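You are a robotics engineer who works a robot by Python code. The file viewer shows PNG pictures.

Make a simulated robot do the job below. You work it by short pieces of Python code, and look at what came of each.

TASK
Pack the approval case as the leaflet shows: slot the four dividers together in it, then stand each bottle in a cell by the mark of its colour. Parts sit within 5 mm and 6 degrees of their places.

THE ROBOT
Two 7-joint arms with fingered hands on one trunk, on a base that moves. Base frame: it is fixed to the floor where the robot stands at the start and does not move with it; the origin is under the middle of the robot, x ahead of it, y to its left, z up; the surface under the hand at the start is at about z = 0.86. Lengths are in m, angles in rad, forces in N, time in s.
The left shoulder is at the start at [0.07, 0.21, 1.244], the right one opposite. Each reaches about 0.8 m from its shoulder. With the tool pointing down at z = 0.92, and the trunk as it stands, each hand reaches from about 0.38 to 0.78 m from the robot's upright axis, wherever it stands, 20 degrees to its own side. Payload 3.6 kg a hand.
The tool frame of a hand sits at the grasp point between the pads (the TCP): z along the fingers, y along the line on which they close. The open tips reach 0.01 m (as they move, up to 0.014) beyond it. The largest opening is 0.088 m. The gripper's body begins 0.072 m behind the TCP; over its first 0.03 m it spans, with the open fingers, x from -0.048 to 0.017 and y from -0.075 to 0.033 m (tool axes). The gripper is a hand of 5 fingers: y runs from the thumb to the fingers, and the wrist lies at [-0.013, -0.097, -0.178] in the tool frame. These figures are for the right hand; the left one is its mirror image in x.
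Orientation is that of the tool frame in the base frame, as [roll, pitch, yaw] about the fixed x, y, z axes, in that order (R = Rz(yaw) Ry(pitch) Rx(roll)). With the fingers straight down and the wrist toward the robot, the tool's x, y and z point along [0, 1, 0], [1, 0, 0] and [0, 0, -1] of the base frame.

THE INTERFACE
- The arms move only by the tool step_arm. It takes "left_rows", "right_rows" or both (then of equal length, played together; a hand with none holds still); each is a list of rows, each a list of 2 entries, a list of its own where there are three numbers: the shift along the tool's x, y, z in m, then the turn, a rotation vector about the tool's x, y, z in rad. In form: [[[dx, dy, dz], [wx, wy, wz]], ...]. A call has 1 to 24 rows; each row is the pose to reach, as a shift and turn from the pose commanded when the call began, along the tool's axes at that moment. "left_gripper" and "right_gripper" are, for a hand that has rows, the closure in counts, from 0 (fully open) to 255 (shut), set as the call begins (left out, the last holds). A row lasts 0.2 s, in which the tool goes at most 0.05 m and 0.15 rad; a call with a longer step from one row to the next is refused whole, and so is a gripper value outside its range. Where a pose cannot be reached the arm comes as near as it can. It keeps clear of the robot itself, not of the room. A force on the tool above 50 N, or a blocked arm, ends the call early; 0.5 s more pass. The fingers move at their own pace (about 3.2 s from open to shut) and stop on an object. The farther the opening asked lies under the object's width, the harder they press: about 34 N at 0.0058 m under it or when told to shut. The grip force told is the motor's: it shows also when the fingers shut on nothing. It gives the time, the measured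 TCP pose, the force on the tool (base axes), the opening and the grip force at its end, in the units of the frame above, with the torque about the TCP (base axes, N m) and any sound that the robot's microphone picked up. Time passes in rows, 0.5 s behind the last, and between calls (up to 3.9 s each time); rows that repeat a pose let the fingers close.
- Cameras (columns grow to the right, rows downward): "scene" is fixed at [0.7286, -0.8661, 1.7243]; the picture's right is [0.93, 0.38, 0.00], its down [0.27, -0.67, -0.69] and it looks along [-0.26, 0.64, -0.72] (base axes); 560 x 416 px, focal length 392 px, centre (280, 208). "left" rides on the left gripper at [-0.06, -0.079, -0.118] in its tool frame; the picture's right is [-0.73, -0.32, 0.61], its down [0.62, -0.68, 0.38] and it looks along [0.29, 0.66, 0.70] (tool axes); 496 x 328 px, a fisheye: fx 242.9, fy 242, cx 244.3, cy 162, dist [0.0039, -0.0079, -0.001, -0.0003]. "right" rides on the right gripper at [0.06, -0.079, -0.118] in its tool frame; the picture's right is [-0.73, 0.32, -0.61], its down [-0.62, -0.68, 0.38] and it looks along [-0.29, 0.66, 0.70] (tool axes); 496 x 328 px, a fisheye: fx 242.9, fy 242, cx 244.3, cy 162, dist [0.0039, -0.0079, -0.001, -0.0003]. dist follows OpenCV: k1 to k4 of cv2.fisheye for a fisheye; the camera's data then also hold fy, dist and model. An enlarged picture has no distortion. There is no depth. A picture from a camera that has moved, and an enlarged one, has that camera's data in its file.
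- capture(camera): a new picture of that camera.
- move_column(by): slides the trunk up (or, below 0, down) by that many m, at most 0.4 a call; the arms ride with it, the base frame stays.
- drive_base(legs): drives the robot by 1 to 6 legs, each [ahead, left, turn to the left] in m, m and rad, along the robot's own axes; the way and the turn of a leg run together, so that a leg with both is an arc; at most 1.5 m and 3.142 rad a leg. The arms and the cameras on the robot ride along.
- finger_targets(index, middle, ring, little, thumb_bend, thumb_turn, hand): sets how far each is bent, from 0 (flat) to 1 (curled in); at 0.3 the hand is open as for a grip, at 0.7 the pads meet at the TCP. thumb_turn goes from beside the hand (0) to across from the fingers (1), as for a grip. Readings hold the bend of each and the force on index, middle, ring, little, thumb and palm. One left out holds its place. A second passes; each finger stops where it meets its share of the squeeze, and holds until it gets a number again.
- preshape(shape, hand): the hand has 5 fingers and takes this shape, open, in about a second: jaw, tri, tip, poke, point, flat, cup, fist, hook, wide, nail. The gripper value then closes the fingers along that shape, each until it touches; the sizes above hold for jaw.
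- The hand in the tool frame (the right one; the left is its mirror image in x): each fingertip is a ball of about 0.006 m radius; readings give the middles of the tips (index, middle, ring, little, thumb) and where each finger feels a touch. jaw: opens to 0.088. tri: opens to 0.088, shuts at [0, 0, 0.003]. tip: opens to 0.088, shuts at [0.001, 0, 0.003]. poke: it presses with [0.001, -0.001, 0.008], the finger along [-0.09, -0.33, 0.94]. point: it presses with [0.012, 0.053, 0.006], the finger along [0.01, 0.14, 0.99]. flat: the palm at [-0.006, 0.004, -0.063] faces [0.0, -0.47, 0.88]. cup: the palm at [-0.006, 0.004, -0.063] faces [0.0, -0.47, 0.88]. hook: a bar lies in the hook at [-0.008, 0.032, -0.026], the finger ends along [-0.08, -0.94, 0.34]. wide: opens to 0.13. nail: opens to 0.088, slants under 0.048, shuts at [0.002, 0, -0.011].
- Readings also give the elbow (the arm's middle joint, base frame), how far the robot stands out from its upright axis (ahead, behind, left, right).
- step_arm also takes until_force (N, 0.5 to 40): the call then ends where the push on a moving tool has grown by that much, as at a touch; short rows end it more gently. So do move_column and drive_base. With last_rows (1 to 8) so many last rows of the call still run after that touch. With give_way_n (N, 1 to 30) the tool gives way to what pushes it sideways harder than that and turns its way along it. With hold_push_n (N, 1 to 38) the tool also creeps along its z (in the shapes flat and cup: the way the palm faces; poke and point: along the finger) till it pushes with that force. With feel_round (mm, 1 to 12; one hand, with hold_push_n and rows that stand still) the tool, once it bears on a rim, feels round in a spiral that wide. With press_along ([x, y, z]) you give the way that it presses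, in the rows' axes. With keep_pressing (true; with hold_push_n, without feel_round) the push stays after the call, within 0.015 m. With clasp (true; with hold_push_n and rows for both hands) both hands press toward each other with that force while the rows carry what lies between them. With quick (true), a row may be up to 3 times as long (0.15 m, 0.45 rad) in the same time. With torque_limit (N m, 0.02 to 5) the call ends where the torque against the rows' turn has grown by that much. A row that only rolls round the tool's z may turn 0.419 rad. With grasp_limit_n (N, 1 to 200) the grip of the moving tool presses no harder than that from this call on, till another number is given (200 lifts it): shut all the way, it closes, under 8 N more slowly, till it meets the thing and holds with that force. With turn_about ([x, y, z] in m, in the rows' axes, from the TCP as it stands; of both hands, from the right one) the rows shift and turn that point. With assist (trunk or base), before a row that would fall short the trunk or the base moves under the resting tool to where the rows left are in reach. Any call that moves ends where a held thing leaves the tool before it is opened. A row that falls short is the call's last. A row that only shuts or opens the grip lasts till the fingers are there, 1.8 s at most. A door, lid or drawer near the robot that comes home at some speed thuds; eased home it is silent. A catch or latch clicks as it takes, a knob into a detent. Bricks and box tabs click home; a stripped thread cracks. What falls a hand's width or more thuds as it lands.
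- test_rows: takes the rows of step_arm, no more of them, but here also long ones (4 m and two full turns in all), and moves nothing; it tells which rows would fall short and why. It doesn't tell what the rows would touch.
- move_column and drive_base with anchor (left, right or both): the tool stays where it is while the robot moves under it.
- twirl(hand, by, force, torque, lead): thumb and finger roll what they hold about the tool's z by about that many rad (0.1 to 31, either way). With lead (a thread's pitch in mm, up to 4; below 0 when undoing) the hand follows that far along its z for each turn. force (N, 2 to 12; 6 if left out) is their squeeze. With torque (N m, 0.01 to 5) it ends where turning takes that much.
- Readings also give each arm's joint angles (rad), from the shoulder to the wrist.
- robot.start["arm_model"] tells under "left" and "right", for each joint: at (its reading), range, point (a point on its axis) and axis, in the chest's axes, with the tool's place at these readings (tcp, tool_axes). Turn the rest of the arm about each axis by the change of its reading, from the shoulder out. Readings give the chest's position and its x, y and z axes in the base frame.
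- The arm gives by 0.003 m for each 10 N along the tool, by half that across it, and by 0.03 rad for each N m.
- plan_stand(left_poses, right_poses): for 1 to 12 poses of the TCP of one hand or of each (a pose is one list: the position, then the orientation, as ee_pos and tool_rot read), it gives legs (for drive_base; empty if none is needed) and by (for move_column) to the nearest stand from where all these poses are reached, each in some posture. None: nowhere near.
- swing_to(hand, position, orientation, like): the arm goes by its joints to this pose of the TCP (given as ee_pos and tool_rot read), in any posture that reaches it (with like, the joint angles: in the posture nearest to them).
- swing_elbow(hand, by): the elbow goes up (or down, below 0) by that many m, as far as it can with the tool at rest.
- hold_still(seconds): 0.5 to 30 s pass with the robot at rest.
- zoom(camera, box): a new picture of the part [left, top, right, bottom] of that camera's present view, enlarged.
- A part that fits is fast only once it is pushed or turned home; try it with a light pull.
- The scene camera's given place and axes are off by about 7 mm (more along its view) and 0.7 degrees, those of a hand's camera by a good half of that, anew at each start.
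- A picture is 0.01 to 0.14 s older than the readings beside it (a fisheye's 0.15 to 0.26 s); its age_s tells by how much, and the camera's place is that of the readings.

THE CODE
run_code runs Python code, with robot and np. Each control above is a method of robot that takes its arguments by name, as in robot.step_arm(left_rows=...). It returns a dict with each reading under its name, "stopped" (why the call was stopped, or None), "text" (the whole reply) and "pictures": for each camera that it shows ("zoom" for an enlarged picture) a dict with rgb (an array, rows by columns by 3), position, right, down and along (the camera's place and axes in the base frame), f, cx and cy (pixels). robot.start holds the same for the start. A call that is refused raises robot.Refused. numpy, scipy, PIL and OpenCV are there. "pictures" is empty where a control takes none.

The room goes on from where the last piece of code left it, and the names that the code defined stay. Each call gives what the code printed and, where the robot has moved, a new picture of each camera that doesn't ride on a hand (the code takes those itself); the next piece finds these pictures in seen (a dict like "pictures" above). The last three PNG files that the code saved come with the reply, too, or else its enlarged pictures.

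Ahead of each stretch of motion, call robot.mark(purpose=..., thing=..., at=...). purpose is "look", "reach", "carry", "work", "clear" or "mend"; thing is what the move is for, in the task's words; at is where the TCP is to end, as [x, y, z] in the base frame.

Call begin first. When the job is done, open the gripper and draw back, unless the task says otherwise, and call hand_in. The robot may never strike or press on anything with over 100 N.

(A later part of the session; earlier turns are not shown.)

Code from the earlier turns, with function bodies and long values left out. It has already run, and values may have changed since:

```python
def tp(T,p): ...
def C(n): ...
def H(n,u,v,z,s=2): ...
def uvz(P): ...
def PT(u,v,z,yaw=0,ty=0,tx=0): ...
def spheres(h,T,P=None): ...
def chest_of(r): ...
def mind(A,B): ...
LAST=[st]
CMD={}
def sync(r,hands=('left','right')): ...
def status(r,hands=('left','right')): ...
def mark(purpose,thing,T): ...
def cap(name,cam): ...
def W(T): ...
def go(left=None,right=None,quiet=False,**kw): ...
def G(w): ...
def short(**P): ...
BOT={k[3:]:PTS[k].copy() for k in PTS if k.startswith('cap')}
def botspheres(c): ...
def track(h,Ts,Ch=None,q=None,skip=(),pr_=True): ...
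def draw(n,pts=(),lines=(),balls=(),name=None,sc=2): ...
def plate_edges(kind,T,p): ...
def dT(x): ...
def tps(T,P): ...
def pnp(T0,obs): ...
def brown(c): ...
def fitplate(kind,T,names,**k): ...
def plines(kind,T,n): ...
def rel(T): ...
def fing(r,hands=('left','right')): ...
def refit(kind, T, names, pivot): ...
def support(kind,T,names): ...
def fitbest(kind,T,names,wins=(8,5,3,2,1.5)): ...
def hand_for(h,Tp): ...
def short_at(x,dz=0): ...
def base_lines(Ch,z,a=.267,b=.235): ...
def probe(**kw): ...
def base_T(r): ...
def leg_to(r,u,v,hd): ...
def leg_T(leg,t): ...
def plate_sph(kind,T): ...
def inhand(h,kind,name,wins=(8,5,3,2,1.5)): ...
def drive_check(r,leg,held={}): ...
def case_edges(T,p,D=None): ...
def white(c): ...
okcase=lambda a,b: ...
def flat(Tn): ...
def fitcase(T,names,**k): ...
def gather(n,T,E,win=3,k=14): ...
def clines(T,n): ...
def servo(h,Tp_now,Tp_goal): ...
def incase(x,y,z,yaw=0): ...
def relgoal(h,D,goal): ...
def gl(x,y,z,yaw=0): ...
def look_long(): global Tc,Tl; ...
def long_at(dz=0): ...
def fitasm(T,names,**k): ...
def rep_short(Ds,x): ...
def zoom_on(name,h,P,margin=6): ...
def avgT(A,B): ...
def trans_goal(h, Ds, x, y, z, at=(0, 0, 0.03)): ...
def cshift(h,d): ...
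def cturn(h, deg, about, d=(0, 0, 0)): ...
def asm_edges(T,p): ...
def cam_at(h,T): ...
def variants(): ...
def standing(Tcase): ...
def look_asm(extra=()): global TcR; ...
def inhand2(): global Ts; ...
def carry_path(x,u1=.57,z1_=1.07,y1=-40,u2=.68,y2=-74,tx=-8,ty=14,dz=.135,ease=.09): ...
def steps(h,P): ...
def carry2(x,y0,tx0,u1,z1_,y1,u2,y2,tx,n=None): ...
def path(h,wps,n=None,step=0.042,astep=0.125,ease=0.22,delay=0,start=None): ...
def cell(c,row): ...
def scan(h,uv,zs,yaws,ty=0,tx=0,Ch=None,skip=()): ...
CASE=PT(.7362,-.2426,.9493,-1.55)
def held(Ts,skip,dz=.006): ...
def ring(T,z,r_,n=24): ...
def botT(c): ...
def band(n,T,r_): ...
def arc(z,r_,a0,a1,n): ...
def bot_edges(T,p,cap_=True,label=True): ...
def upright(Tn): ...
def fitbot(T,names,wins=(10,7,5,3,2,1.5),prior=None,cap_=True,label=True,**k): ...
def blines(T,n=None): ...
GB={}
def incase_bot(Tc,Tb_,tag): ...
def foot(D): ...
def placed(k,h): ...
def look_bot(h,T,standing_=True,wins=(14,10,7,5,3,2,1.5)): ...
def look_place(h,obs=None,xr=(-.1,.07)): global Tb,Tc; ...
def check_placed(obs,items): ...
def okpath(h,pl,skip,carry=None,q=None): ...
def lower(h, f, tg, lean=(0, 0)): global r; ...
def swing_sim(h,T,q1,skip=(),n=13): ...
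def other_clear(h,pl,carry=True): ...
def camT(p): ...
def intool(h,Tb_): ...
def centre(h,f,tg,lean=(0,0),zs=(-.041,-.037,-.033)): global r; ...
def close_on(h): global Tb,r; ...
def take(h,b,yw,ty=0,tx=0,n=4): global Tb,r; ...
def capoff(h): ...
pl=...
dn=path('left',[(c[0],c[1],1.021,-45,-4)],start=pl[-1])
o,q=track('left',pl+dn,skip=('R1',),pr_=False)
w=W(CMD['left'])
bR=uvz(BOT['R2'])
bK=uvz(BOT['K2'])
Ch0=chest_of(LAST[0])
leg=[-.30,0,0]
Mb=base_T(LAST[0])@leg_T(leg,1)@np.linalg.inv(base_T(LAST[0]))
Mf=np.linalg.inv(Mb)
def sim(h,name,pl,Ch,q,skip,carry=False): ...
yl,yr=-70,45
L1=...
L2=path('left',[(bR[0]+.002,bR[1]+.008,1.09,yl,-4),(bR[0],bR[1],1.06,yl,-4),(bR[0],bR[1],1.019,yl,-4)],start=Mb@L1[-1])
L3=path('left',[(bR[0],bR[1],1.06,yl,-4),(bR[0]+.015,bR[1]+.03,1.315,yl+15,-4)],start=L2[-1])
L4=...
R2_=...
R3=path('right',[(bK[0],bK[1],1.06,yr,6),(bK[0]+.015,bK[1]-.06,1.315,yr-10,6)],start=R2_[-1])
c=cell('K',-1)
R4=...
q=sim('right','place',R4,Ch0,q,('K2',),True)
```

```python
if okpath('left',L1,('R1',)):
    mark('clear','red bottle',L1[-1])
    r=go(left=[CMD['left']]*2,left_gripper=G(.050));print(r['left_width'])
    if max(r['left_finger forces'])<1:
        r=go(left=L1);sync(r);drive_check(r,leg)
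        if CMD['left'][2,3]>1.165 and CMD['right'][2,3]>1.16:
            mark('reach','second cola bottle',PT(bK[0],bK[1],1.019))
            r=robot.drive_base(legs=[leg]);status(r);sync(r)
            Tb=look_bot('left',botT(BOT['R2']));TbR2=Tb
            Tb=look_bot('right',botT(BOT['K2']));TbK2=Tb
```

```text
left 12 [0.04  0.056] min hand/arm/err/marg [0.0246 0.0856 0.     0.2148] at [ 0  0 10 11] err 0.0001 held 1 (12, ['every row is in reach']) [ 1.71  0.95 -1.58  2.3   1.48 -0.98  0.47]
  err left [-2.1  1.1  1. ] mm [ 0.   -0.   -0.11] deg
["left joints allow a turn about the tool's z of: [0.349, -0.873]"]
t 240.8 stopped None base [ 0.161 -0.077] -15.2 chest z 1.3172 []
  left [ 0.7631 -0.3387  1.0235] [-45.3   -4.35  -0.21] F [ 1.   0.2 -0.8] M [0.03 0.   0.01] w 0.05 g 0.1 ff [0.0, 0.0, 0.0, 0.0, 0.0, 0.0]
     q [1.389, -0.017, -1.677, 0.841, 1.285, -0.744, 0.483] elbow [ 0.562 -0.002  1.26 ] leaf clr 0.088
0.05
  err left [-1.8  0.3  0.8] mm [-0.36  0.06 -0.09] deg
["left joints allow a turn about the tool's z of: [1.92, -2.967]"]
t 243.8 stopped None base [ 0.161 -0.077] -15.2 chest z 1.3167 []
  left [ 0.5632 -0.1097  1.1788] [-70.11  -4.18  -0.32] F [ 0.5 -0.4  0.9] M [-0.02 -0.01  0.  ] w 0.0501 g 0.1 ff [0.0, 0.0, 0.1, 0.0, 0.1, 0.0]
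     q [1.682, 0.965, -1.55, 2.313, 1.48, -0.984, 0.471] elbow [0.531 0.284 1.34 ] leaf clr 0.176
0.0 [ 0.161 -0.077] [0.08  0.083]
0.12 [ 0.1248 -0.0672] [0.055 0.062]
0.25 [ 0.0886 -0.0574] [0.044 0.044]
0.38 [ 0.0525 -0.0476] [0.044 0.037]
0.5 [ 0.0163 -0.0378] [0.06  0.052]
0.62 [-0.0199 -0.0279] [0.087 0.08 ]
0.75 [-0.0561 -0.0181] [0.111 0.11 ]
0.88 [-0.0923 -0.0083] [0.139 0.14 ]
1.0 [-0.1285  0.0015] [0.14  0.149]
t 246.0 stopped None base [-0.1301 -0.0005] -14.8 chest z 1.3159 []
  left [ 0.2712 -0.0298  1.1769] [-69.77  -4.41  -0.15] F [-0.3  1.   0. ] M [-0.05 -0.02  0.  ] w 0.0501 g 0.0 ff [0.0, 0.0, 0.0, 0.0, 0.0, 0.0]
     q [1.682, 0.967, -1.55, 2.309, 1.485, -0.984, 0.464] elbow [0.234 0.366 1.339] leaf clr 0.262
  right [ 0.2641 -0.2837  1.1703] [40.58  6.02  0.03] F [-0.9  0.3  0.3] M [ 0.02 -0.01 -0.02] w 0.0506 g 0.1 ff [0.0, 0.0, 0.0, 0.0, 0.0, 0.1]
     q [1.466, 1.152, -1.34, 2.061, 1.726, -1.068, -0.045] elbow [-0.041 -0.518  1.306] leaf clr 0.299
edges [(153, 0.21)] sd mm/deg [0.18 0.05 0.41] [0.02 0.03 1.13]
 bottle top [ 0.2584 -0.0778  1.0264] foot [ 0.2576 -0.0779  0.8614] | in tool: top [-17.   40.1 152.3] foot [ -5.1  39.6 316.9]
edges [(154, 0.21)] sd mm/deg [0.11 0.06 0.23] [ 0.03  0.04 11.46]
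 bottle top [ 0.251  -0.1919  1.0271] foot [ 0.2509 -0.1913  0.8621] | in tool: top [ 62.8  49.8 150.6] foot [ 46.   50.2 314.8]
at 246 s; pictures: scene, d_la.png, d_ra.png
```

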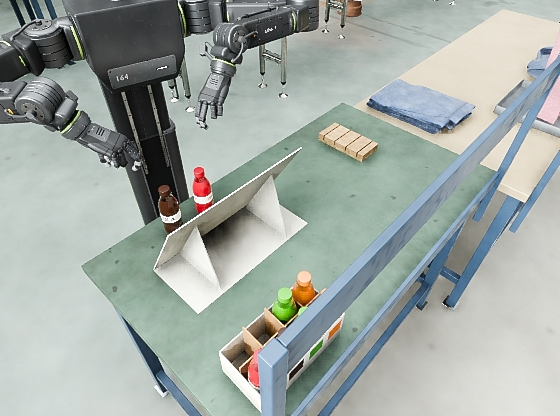

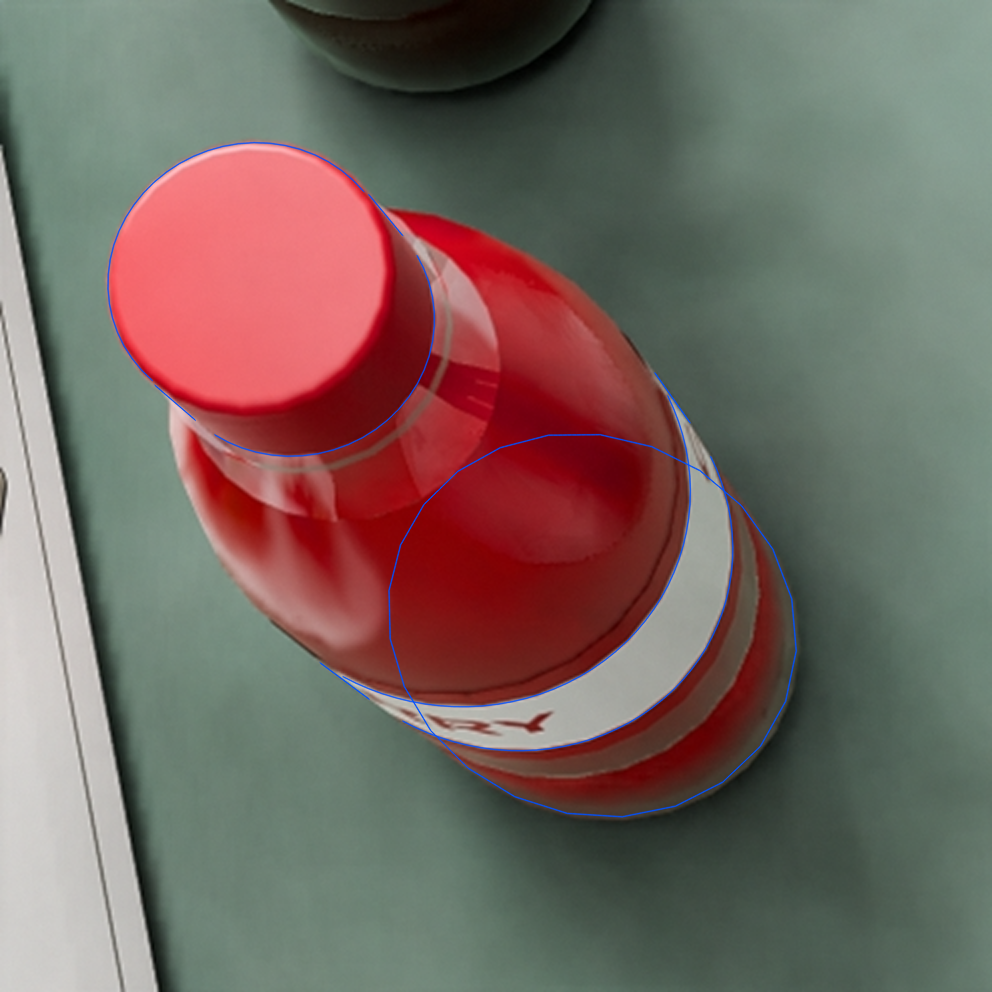

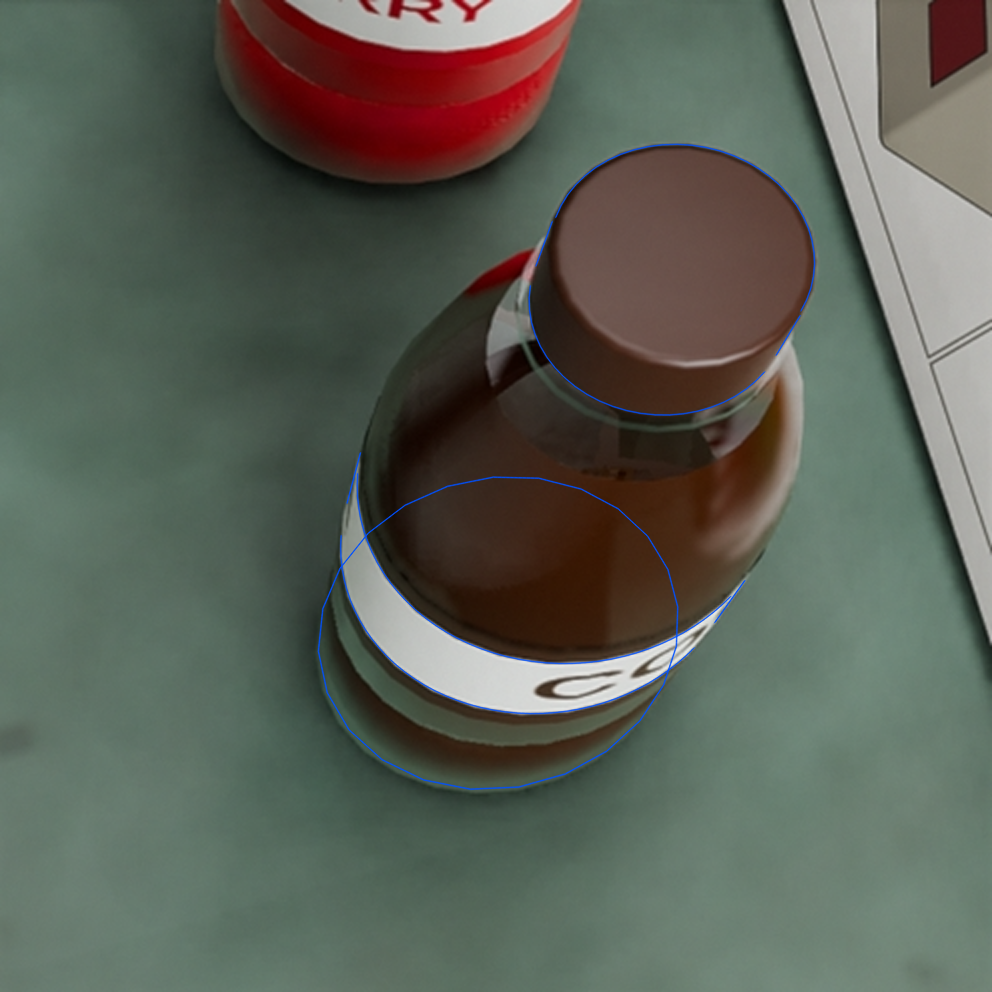

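```python
BOT['K2']=TbK2[:3,3].copy();BOT['R2']=TbR2[:3,3].copy();bK=uvz(BOT['K2']);bR=uvz(BOT['R2'])
pr=path('right',[(bK[0]+.002,bK[1]-.016,1.09,yr,6),(bK[0],bK[1]-.001,1.052,yr,6)],n=6)
if okpath('right',pr,('K2',)) and other_clear('right',pr,False)>.03:
    r=go(right=pr);sync(r,['right'])
    Tb=look_bot('right',botT(BOT['K2']));k=uvz((CMD['right']@intool('right',Tb))[:3,3]);print(k)
    k=(k+uvz(Tb[:3,3]))/2
    take('right',(k[0]+.0005,k[1]+.0005),yr,6,n=3)
```

```text
right 6 [0.033 0.03 ] min hand/arm/err/marg [0.0699 0.2267 0.     0.3633] at [5 5 5 0] err 0.0002 held 1 (6, ['every row is in reach']) [ 1.26  0.97 -1.52  2.14  1.32 -0.84  0.17]
to other arm: hand 0.105 bottle 1.000
  err right [-2.   2.6  0. ] mm [-0.01 -0.3   0.15] deg
["right joints allow a turn about the tool's z of: [2.967, -2.618]"]
t 247.8 stopped None base [-0.1302 -0.0005] -14.8 chest z 1.318 []
  right [ 0.2489 -0.1903  1.052 ] [45.17  5.79 -0.21] F [-0.2 -0.7 -0.2] M [-0.01 -0.01  0.  ] w 0.0506 g 0.0 ff [0.0, 0.0, 0.0, 0.0, 0.0, 0.0]
     q [1.248, 0.963, -1.508, 2.15, 1.293, -0.845, 0.187] elbow [ 0.004 -0.498  1.255] leaf clr 0.243
edges [(140, 0.23)] sd mm/deg [0.06 0.2  0.34] [0.04 0.02 1.73]
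 bottle top [ 0.247  -0.1917  1.0264] foot [ 0.2483 -0.1918  0.8614] | in tool: top [-2.1 -2.4 25.5] foot [-19.8  -2.1 189.6]
[ 0.2464 -0.1903  1.025 ]
  err right [ 0.8 -0.2  1.3] mm [ 0.03  0.08 -0.23] deg
["right joints allow a turn about the tool's z of: [2.269, -2.793]"]
t 249.1 stopped None base [-0.1302 -0.0005] -14.8 chest z 1.318 []
  right [ 0.248  -0.1907  1.0205] [44.77  6.07  0.03] F [ 0.5  0.7 -0.4] M [-0.03  0.01  0.03] w 0.0449 g 0.1 ff [0.0, 0.0, 0.1, 0.0, 0.0, 0.0]
     q [1.183, 0.949, -1.534, 2.115, 1.222, -0.798, 0.185] elbow [ 0.002 -0.494  1.242] leaf clr 0.235
edges [(146, 0.22)] sd mm/deg [0.03 0.08 0.09] [ 0.04  0.02 11.46]
 bottle top [ 0.2468 -0.1906  1.0274] foot [ 0.2478 -0.1905  0.8624] | in tool: top [ 1.6 -0.8 -6.8] foot [-16.5   0.  157.2]
  cap in tool [ 0.3 -0.3  4.8]
  err right [ 0.7 -0.2  0.9] mm [-0.08 -0.08  0.  ] deg
["right joints allow a turn about the tool's z of: [2.269, -2.793]"]
t 251.4 stopped None base [-0.1302 -0.0005] -14.8 chest z 1.3179 []
  right [ 0.2487 -0.1909  1.0214] [44.77  5.96  0.03] F [ 0.5 -0.  -0.1] M [-0.02  0.    0.03] w 0.0191 g 19.9 ff [8.9, 10.0, 0.0, 0.0, 19.5, 0.0]
     q [1.183, 0.948, -1.536, 2.114, 1.22, -0.798, 0.187] elbow [ 0.005 -0.494  1.242] leaf clr 0.234
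right bend [0.62, 0.61, 1.0, 1.0, 0.59, 1.0] ff [8.9, 10.0, 0.0, 0.0, 19.5, 0.0] 
  tips [[0.0088, 0.0143, 0.0031], [-0.006, 0.0162, 0.0023], [-0.0208, -0.0053, -0.0534], [-0.0301, -0.0059, -0.0584], [-0.0004, -0.0187, 0.0016]] 
  touch [[0.0062, 0.0108, 0.003], [-0.005, 0.0146, 0.0033], None, None, [0.001, -0.015, 0.0018]]
edges [(136, 0.18)] sd mm/deg [0.21 0.13 0.31] [0.03 0.05 3.86]
 bottle top [ 0.2472 -0.1888  1.0267] foot [ 0.2485 -0.1896  0.8617] | in tool: top [ 3.1  0.4 -5. ] foot [-15.4   0.8 158.9]
  cap in tool [0.9 0.  3.9]
at 251 s; pictures: scene, d_ra.png
```

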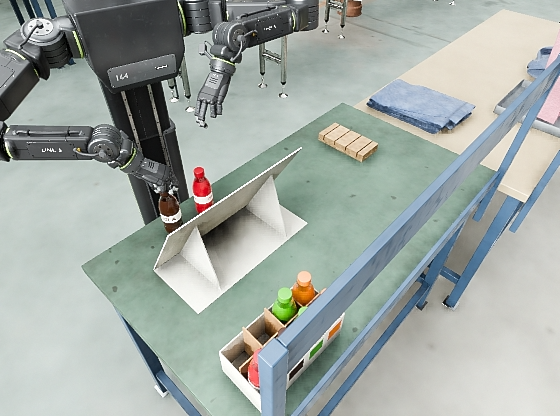

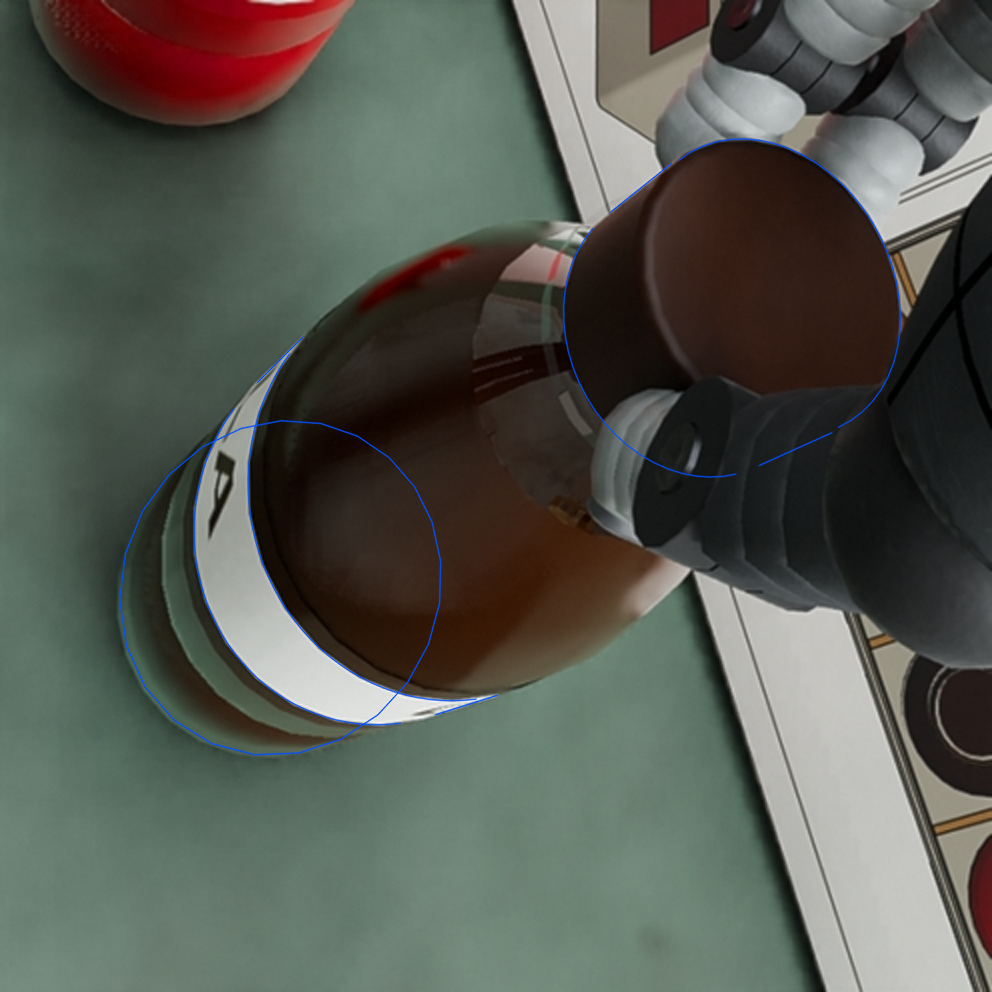

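```python
w=W(CMD['right']);c=cell('K',-1)
pr=path('right',[(w[0],w[1],1.06,yr,6),(w[0]+.02,w[1]-.055,1.318,yr-12,6)],n=12)
if okpath('right',pr,('K2',),('K2',)) and other_clear('right',pr)>.03:
    mark('carry','second cola bottle',PT(c[0],c[1],1.025))
    r=go(right=pr);sync(r);fing(r,['right'])
    Tb=look_bot('right',CMD['right']@GB['right'],False);GB['right']=np.linalg.inv(CMD['right'])@Tb;print((capoff('right')*1000).round(1))
    pl=path('left',[(bR[0]+.002,bR[1]+.010,1.09,yl,-4),(bR[0]-.001,bR[1]+.001,1.052,yl,-4)],n=6)
    if r['stopped'] is None and okpath('left',pl,('K2','R2')):
        mark('reach','second red bottle',PT(bR[0],bR[1],1.019))
        r=go(left=pl);sync(r,['left'])
        Tb=look_bot('left',botT(BOT['R2']));k=uvz((CMD['left']@intool('left',Tb))[:3,3]);print(k)
        take('left',(k[0],k[1]),yl,-4,n=3)
```

```text
right 12 [0.033 0.039] min hand/arm/err/marg [0.0602 0.2089 0.     0.0653] at [ 0  0 10 11] err 0.0001 held 0.054 (12, ['every row is in reach']) [ 1.75  0.97 -1.21  1.96  1.82 -1.35  0.28]
to other arm: hand 0.079 bottle 0.109
  err right [-0.9 -1.9  0.8] mm [0.16 0.21 0.09] deg
["right joints allow a turn about the tool's z of: [1.92, -1.047]"]
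t 254.4 stopped None base [-0.1302 -0.0005] -14.8 chest z 1.317 []
  right [ 0.2679 -0.2479  1.3188] [33.08  6.25  0.09] F [-0.6 -0.  -3.9] M [-0.02  0.01 -0.02] w 0.0188 g 19.2 ff [10.3, 8.9, 0.0, 0.1, 19.6, 0.0]
     q [1.943, 0.997, -1.426, 1.962, 1.901, -1.253, 0.25] elbow [-0.01  -0.499  1.388] leaf clr 0.408
right bend [0.62, 0.61, 1.0, 1.0, 0.58, 1.0] ff [10.3, 8.9, 0.0, 0.1, 19.6, 0.0] 
  tips [[0.0088, 0.0143, 0.0031], [-0.006, 0.0162, 0.0023], [-0.0204, -0.0029, -0.0551], [-0.031, -0.0048, -0.0588], [0.0015, -0.0182, 0.0018]] 
  touch [[0.0076, 0.0123, 0.0032], [-0.0048, 0.0128, 0.0029], None, None, [0.0017, -0.0159, 0.002]]
edges [(129, 0.2)] sd mm/deg [0.19 0.17 0.33] [0.04 0.04 2.79]
 bottle top [ 0.2665 -0.2461  1.3253] foot [ 0.2661 -0.2452  1.1603] | in tool: top [ 3.  -0.2 -6.2] foot [-14.1   0.2 157.9]
[ 1.8 -0.2  3.8]
left 6 [0.029 0.003] min hand/arm/err/marg [0.1209 0.1962 0.     0.209 ] at [5 5 5 0] err 0.0 held 1 (6, ['every row is in reach']) [ 1.42  0.76 -1.72  2.22  0.99 -0.86  0.68]
  err left [-1.   0.8  0.5] mm [ 0.07 -0.09  0.23] deg
["left joints allow a turn about the tool's z of: [3.142, -2.793]"]
t 256.9 stopped None base [-0.1302 -0.0005] -14.8 chest z 1.3167 []
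  left [ 0.2564 -0.076   1.0525] [-69.77  -3.9    0.03] F [-0.3  0.6  0.2] M [ 0.01 -0.04 -0.02] w 0.0501 g 0.0 ff [0.0, 0.0, 0.0, 0.1, 0.0, 0.0]
     q [1.419, 0.77, -1.721, 2.232, 0.983, -0.864, 0.691] elbow [0.263 0.314 1.276] leaf clr 0.202
edges [(151, 0.19)] sd mm/deg [0.19 0.09 0.33] [0.03 0.03 1.66]
 bottle top [ 0.2557 -0.079   1.0266] foot [ 0.2558 -0.0792  0.8616] | in tool: top [ 0.1  2.6 26. ] foot [ 11.3   2.9 190.6]
[ 0.2549 -0.0791  1.027 ]
  err left [-0.9 -0.9  0.2] mm [ 0.12 -0.07 -0.29] deg
["left joints allow a turn about the tool's z of: [3.142, -2.793]"]
t 258.0 stopped None base [-0.1302 -0.0005] -14.8 chest z 1.3167 []
  left [ 0.254  -0.08    1.0194] [-70.28  -3.9    0.09] F [0.3 0.6 0. ] M [-0.02 -0.02  0.02] w 0.0454 g 0.0 ff [0.0, 0.1, 0.0, 0.0, 0.1, 0.0]
     q [1.337, 0.744, -1.745, 2.185, 0.89, -0.829, 0.693] elbow [0.26  0.305 1.254] leaf clr 0.191
edges [(143, 0.21)] sd mm/deg [0.08 0.2  0.28] [0.04 0.03 2.85]
 bottle top [ 0.2542 -0.0785  1.0266] foot [ 0.2546 -0.0787  0.8616] | in tool: top [ 0.2 -1.4 -7.2] foot [ 11.7  -0.8 157.4]
  cap in tool [ 0.7 -1.   2.5]
  err left [0.5 0.1 0. ] mm [0. 0. 0.] deg
["left joints allow a turn about the tool's z of: [3.142, -2.793]"]
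t 260.8 stopped None base [-0.1302 -0.0005] -14.8 chest z 1.3167 []
  left [ 0.2545 -0.0799  1.0194] [-70.28  -3.9    0.09] F [-0.4 -0.5  0. ] M [-0.02 -0.05 -0.03] w 0.0196 g 20.1 ff [8.8, 9.9, 0.1, 0.0, 18.8, 0.0]
     q [1.337, 0.744, -1.745, 2.185, 0.89, -0.827, 0.691] elbow [0.26  0.305 1.254] leaf clr 0.191
left bend [0.62, 0.61, 1.0, 1.0, 0.58, 1.0] ff [8.8, 9.9, 0.1, 0.0, 18.8, 0.0] 
  tips [[-0.0082, 0.0153, 0.0025], [0.0065, 0.0155, 0.0033], [0.0209, -0.0042, -0.0547], [0.0309, -0.0047, -0.0588], [0.0007, -0.0192, 0.0021]] 
  touch [[-0.007, 0.0119, 0.0034], [0.0068, 0.0129, 0.0027], None, None, [0.0008, -0.0162, 0.0017]]
edges [(127, 0.2)] sd mm/deg [0.08 0.27 0.35] [0.06 0.03 1.79]
 bottle top [ 0.2548 -0.0787  1.0278] foot [ 0.2551 -0.0782  0.8628] | in tool: top [ 0.2 -1.  -8.4] foot [ 11.8  -1.1 156.2]
  cap in tool [ 0.6 -0.7  1.4]
at 261 s; pictures: scene, d_ra.png, d_la.png
```

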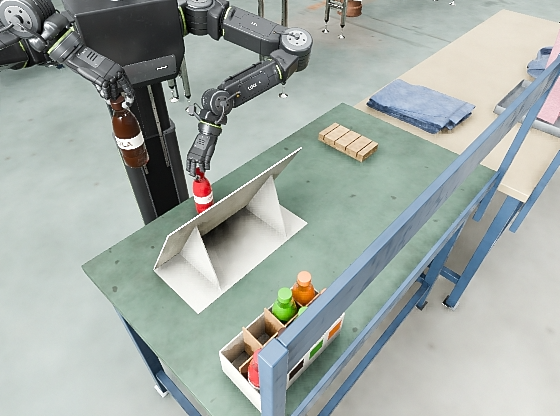

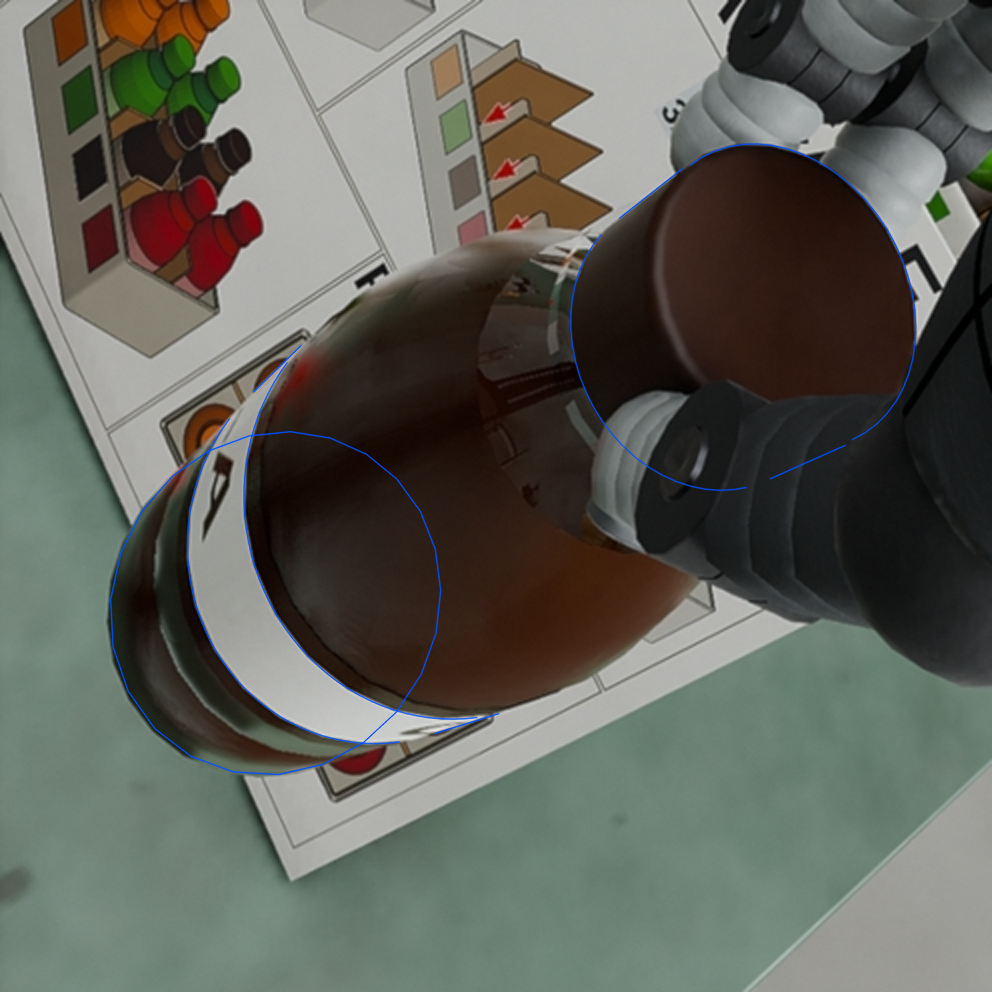

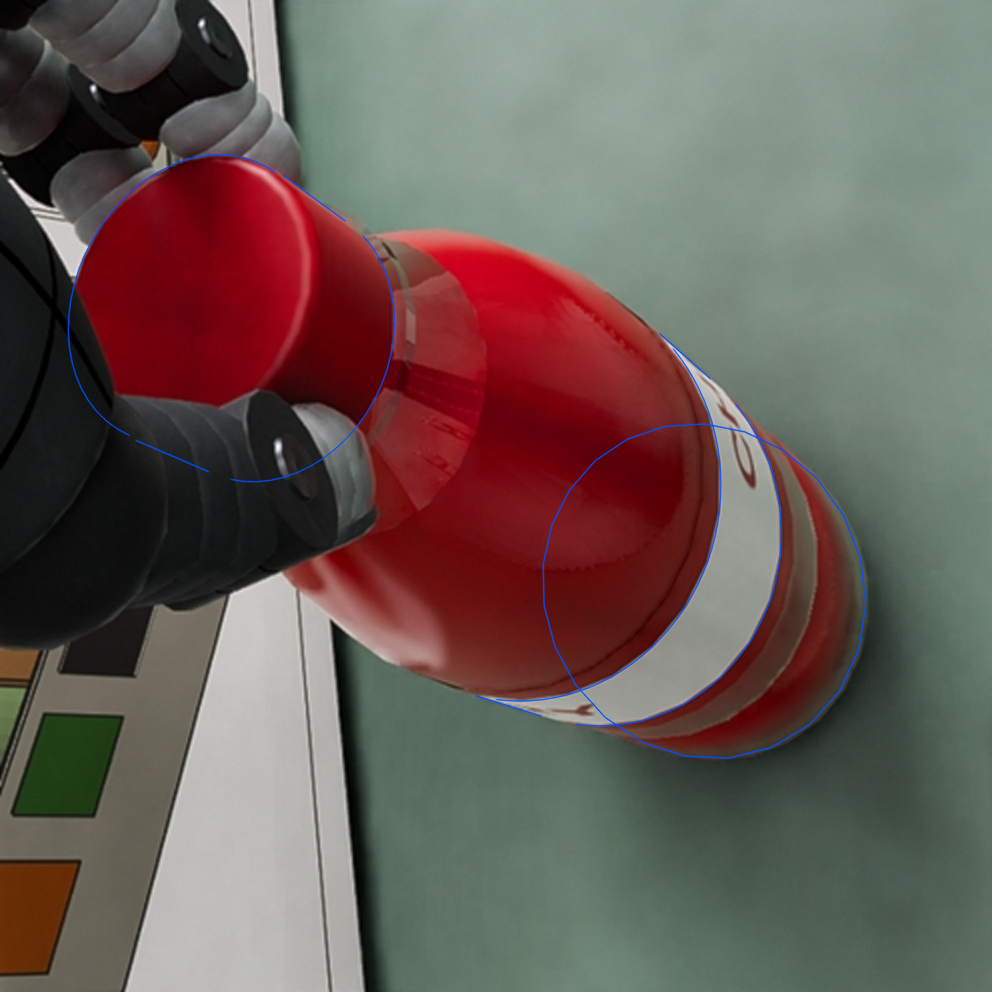

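```python
w=W(CMD['left']);c=cell('R',-1);HELD={k:BOT.pop(k) for k in ('K2','R2')}
pl=path('left',[(w[0],w[1],1.06,yl,-4),(w[0]+.025,w[1]+.035,1.317,yl+12,-4)],n=12)
if okpath('left',pl,(),('none',)) and other_clear('left',pl)>.03:
    mark('carry','second red bottle',pl[-1])
    r=go(left=pl);sync(r);fing(r)
    Tb=look_bot('left',CMD['left']@GB['left'],False);GB['left']=np.linalg.inv(CMD['left'])@Tb;print((capoff('left')*1000).round(1))
    leg=[.295,0,0];drive_check(r,leg,{h:botspheres((CMD[h]@GB[h])[:3,3]) for h in ('left','right')})
    if r['stopped'] is None and min(tp(CMD[h]@GB[h],(0,0,.165))[2] for h in ('left','right'))>1.15:
        c=cell('K',-1);mark('carry','second cola bottle',PT(c[0],c[1],1.025))
        r=robot.drive_base(legs=[leg]);status(r);sync(r);fing(r)
        Tb=look_bot('left',CMD['left']@GB['left'],False);GB['left']=np.linalg.inv(CMD['left'])@Tb;print((capoff('left')*1000).round(1))
        Tb=look_bot('right',CMD['right']@GB['right'],False);GB['right']=np.linalg.inv(CMD['right'])@Tb;print((capoff('right')*1000).round(1))
```

```text
left 12 [0.032 0.036] min hand/arm/err/marg [0.1106 0.1855 0.     0.1439] at [ 0  0 10 11] err 0.0001 held 0.048 (12, ['every row is in reach']) [ 1.94  0.82 -1.36  2.12  1.72 -1.27  0.67]
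to other arm: hand 0.113 bottle 0.151
  err left [ 0.6  0.2 -0.9] mm [-0.13  0.14  0.15] deg
["left joints allow a turn about the tool's z of: [1.396, -2.094]"]
t 263.9 stopped None base [-0.1302 -0.0005] -14.8 chest z 1.317 []
  left [ 0.2801 -0.0447  1.3161] [-57.85  -4.18  -0.03] F [-0.8  0.6 -2.3] M [ 0.01 -0.01  0.01] w 0.0195 g 20.2 ff [9.2, 8.9, 0.0, 0.0, 17.8, 0.1]
     q [2.0, 0.836, -1.428, 2.129, 1.744, -1.223, 0.658] elbow [0.236 0.338 1.417] leaf clr 0.361
left bend [0.61, 0.62, 1.0, 1.0, 0.58, 1.0] ff [9.2, 8.9, 0.0, 0.0, 17.8, 0.1] 
  tips [[-0.0076, 0.0152, 0.0036], [0.0088, 0.0155, 0.0034], [0.0209, -0.0042, -0.0547], [0.0309, -0.0047, -0.0588], [0.0007, -0.0192, 0.0021]] 
  touch [[-0.0064, 0.0115, 0.0028], [0.0079, 0.0121, 0.0033], None, None, [-0.0008, -0.0161, 0.002]]
right bend [0.62, 0.61, 1.0, 1.0, 0.58, 1.0] ff [10.5, 10.5, 0.1, 0.0, 19.2, 0.0] 
  tips [[0.0073, 0.014, 0.0027], [-0.0072, 0.0163, 0.0026], [-0.0204, -0.0029, -0.0551], [-0.031, -0.0048, -0.0588], [0.0001, -0.0197, 0.0017]] 
  touch [[0.0066, 0.0122, 0.0028], [-0.0052, 0.013, 0.0032], None, None, [0.0001, -0.0148, 0.0021]]
edges [(125, 0.16)] sd mm/deg [0.27 0.04 0.33] [0.03 0.06 1.68]
 bottle top [ 0.2799 -0.0414  1.3232] foot [ 0.2773 -0.0419  1.1582] | in tool: top [ 1.1 -2.9 -7.2] foot [ 10.6  -3.9 157.5]
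[ 0.9 -0.5  1.8]
0.0 [-0.1302 -0.0005] [0.25  0.171 0.255 0.183]
0.12 [-0.0946 -0.0099] [0.228 0.14  0.232 0.152]
0.25 [-0.0589 -0.0193] [0.208 0.109 0.212 0.121]
0.38 [-0.0233 -0.0287] [0.193 0.078 0.197 0.09 ]
0.5 [ 0.0124 -0.0381] [0.184 0.05  0.187 0.061]
0.62 [ 0.048  -0.0475] [0.181 0.03  0.183 0.038]
0.75 [ 0.0837 -0.0569] [0.181 0.028 0.185 0.028]
0.88 [ 0.1194 -0.0663] [0.184 0.045 0.184 0.039]
1.0 [ 0.155  -0.0757] [0.193 0.071 0.19  0.062]
t 266.7 stopped None base [ 0.1423 -0.0717] -14.9 chest z 1.3171 []
  left [ 0.566  -0.1202  1.3144] [-58.19  -4.24  -0.09] F [ 0.5  0.6 -2.4] M [-0.01  0.01 -0.03] w 0.0195 g 20.3 ff [8.8, 11.0, 0.1, 0.0, 19.5, 0.0]
     q [1.998, 0.836, -1.428, 2.128, 1.744, -1.223, 0.658] elbow [0.519 0.26  1.415] leaf clr 0.203
  right [ 0.5501 -0.3239  1.3167] [32.79  6.3   0.21] F [ 0.4 -0.  -3.1] M [-0.02 -0.01  0.01] w 0.0188 g 20.3 ff [11.3, 9.7, 0.0, 0.0, 19.2, 0.1]
     q [1.934, 0.997, -1.417, 1.963, 1.895, -1.255, 0.251] elbow [ 0.268 -0.574  1.387] leaf clr 0.298
left bend [0.62, 0.61, 1.0, 1.0, 0.6, 1.0] ff [8.8, 11.0, 0.1, 0.0, 19.5, 0.0] 
  tips [[-0.0076, 0.0152, 0.0036], [0.0088, 0.0155, 0.0034], [0.0209, -0.0042, -0.0547], [0.0309, -0.0047, -0.0588], [0.0023, -0.0191, 0.0022]] 
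  touch [[-0.0065, 0.012, 0.0031], [0.0088, 0.0128, 0.0028], None, None, [0.0022, -0.0155, 0.0022]]
right bend [0.62, 0.61, 1.0, 1.0, 0.58, 1.0] ff [11.3, 9.7, 0.0, 0.0, 19.2, 0.1] 
  tips [[0.0073, 0.014, 0.0027], [-0.0072, 0.0163, 0.0026], [-0.0204, -0.0029, -0.0551], [-0.031, -0.0048, -0.0588], [0.0019, -0.0183, 0.0019]] 
  touch [[0.0057, 0.0123, 0.0023], [-0.0055, 0.0135, 0.0032], None, None, [0.0013, -0.0161, 0.0024]]
edges [(128, 0.17)] sd mm/deg [0.23 0.12 0.33] [0.03 0.05 1.92]
 bottle top [ 0.5661 -0.1189  1.3231] foot [ 0.5664 -0.118   1.1581] | in tool: top [ 0.2 -1.1 -8.7] foot [ 13.1  -1.9 155.8]
[ 1.4 -0.4  1.9]
edges [(125, 0.21)] sd mm/deg [0.2  0.19 0.34] [0.04 0.06 2.95]
 bottle top [ 0.5495 -0.3237  1.3231] foot [ 0.5469 -0.322   1.1582] | in tool: top [ 1.3 -0.4 -6.3] foot [-14.   -1.1 157.9]
[ 1.  -0.6  3.9]
at 267 s; pictures: scene, d_la.png, d_ra.png
```

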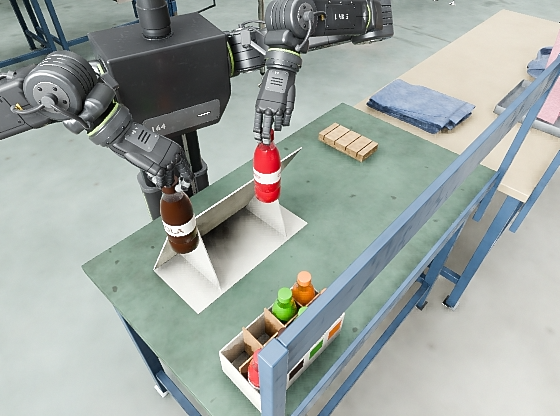

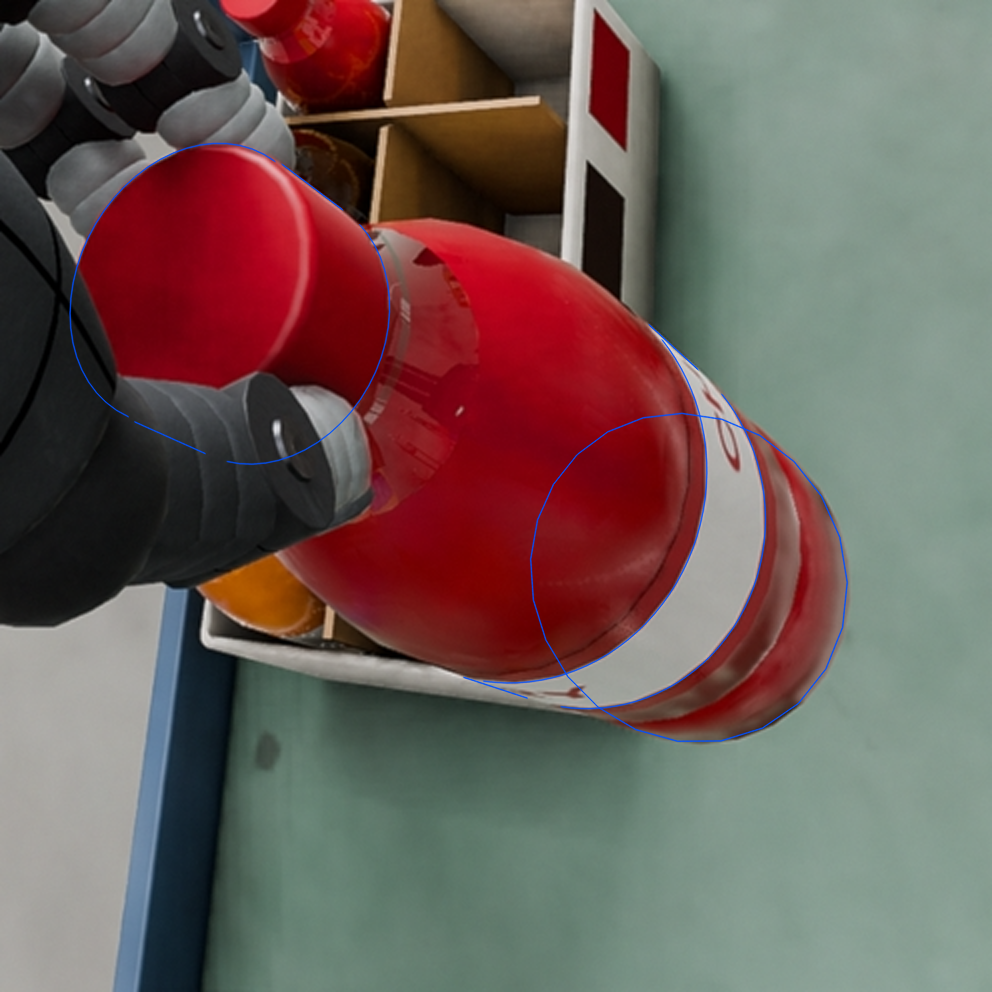

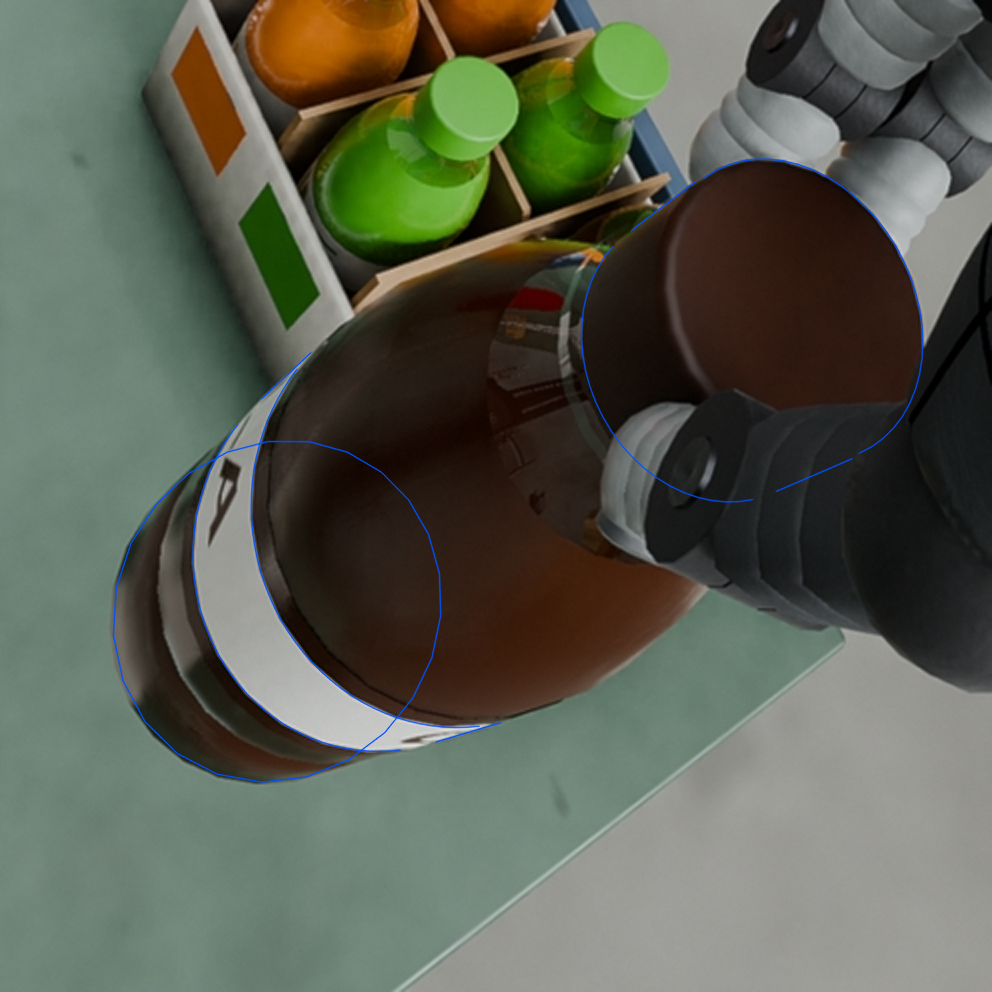

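```python
c=cell('K',-1)+[0,-.002,0]
pr=path('right',[(.63,-.305,1.272,37,5.7),(c[0]-.010,c[1]-.004,1.195,42,5.3),(c[0],c[1],1.153,42,5.3)],n=11)
dn=path('right',[(c[0],c[1],1.025,42,5.3)],start=pr[-1]);o,q=track('right',pr+dn,pr_=False);print(o[-4:],short(right=pr+dn))
if okpath('right',pr,(),('none',)) and other_clear('right',pr)>.03:
    r=go(right=pr);sync(r);fing(r,['right'])
    D1,_=look_place('right',None,xr=(-.1,.07))
    cap('law','left');zoom_on('lb','left',np.concatenate(blines(Tb)+[ring(Tb,.19,.04)]),4);draw('lb',lines=blines(Tb,'lb')+[tps(CASE,e) for e in asm_edges(CASE,C('lb'))])
```

```text
[[0.0915 0.1417 0.     0.4829]
 [0.0543 0.1343 0.     0.5506]
 [0.0233 0.1092 0.     0.6151]
 [0.0123 0.0959 0.     0.6494]] (15, ['every row is in reach'])
right 11 [0.028 0.03 ] min hand/arm/err/marg [0.0957 0.1435 0.     0.1662] at [ 9 10  1  0] err 0.0001 held 0.016 (11, ['every row is in reach']) [ 1.58  0.57 -1.55  1.43  1.76 -0.97 -0.16]
to other arm: hand 0.112 bottle 0.133
  err right [ 0.  -0.3  1.5] mm [ 0.12 -0.09  0.18] deg
["right joints allow a turn about the tool's z of: [2.094, -0.698]"]
t 269.6 stopped None base [ 0.1423 -0.0717] -14.9 chest z 1.3144 []
  right [ 0.7039 -0.2755  1.1545] [42.19  5.33 -0.15] F [ 0.1  0.6 -2.1] M [ 0.01 -0.04 -0.03] w 0.0188 g 20.0 ff [11.3, 9.9, 0.0, 0.1, 19.2, 0.0]
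     q [1.581, 0.571, -1.534, 1.431, 1.756, -0.981, -0.155] elbow [ 0.391 -0.502  1.32 ] leaf clr 0.176
right bend [0.62, 0.61, 1.0, 1.0, 0.58, 1.0] ff [11.3, 9.9, 0.0, 0.1, 19.2, 0.0] 
  tips [[0.0073, 0.014, 0.0027], [-0.0072, 0.0163, 0.0026], [-0.0204, -0.0029, -0.0551], [-0.031, -0.0048, -0.0588], [0.0019, -0.0183, 0.0019]] 
  touch [[0.0058, 0.0118, 0.0035], [-0.0054, 0.0127, 0.0038], None, None, [0.0009, -0.0157, 0.002]]
edges [(129, 0.19)] sd mm/deg [0.09 0.07 0.11] [ 0.03  0.05 11.46]
 bottle top [ 0.7029 -0.2748  1.1604] foot [ 0.7014 -0.2729  0.9954] | in tool: top [ 1.7 -0.2 -5.7] foot [-11.2  -0.4 158.8]
edges [(480, 0.39)] sd mm/deg [0.02 0.03 0.1 ] [0.05 0.04 0.02]
  case [ 0.7367 -0.2424  0.9492 -1.6809  0.1388 -0.1739]
  own cam top [ -32.8  -32.1 -211.3] foot [-31.4 -34.2 -46.3]
  own cam, fixed case top [ -33.1  -32.4 -211.1] foot [-31.2 -33.9 -46.1]
at 270 s; pictures: scene, d_ra.png, d_rb.png, d_lb.png
```

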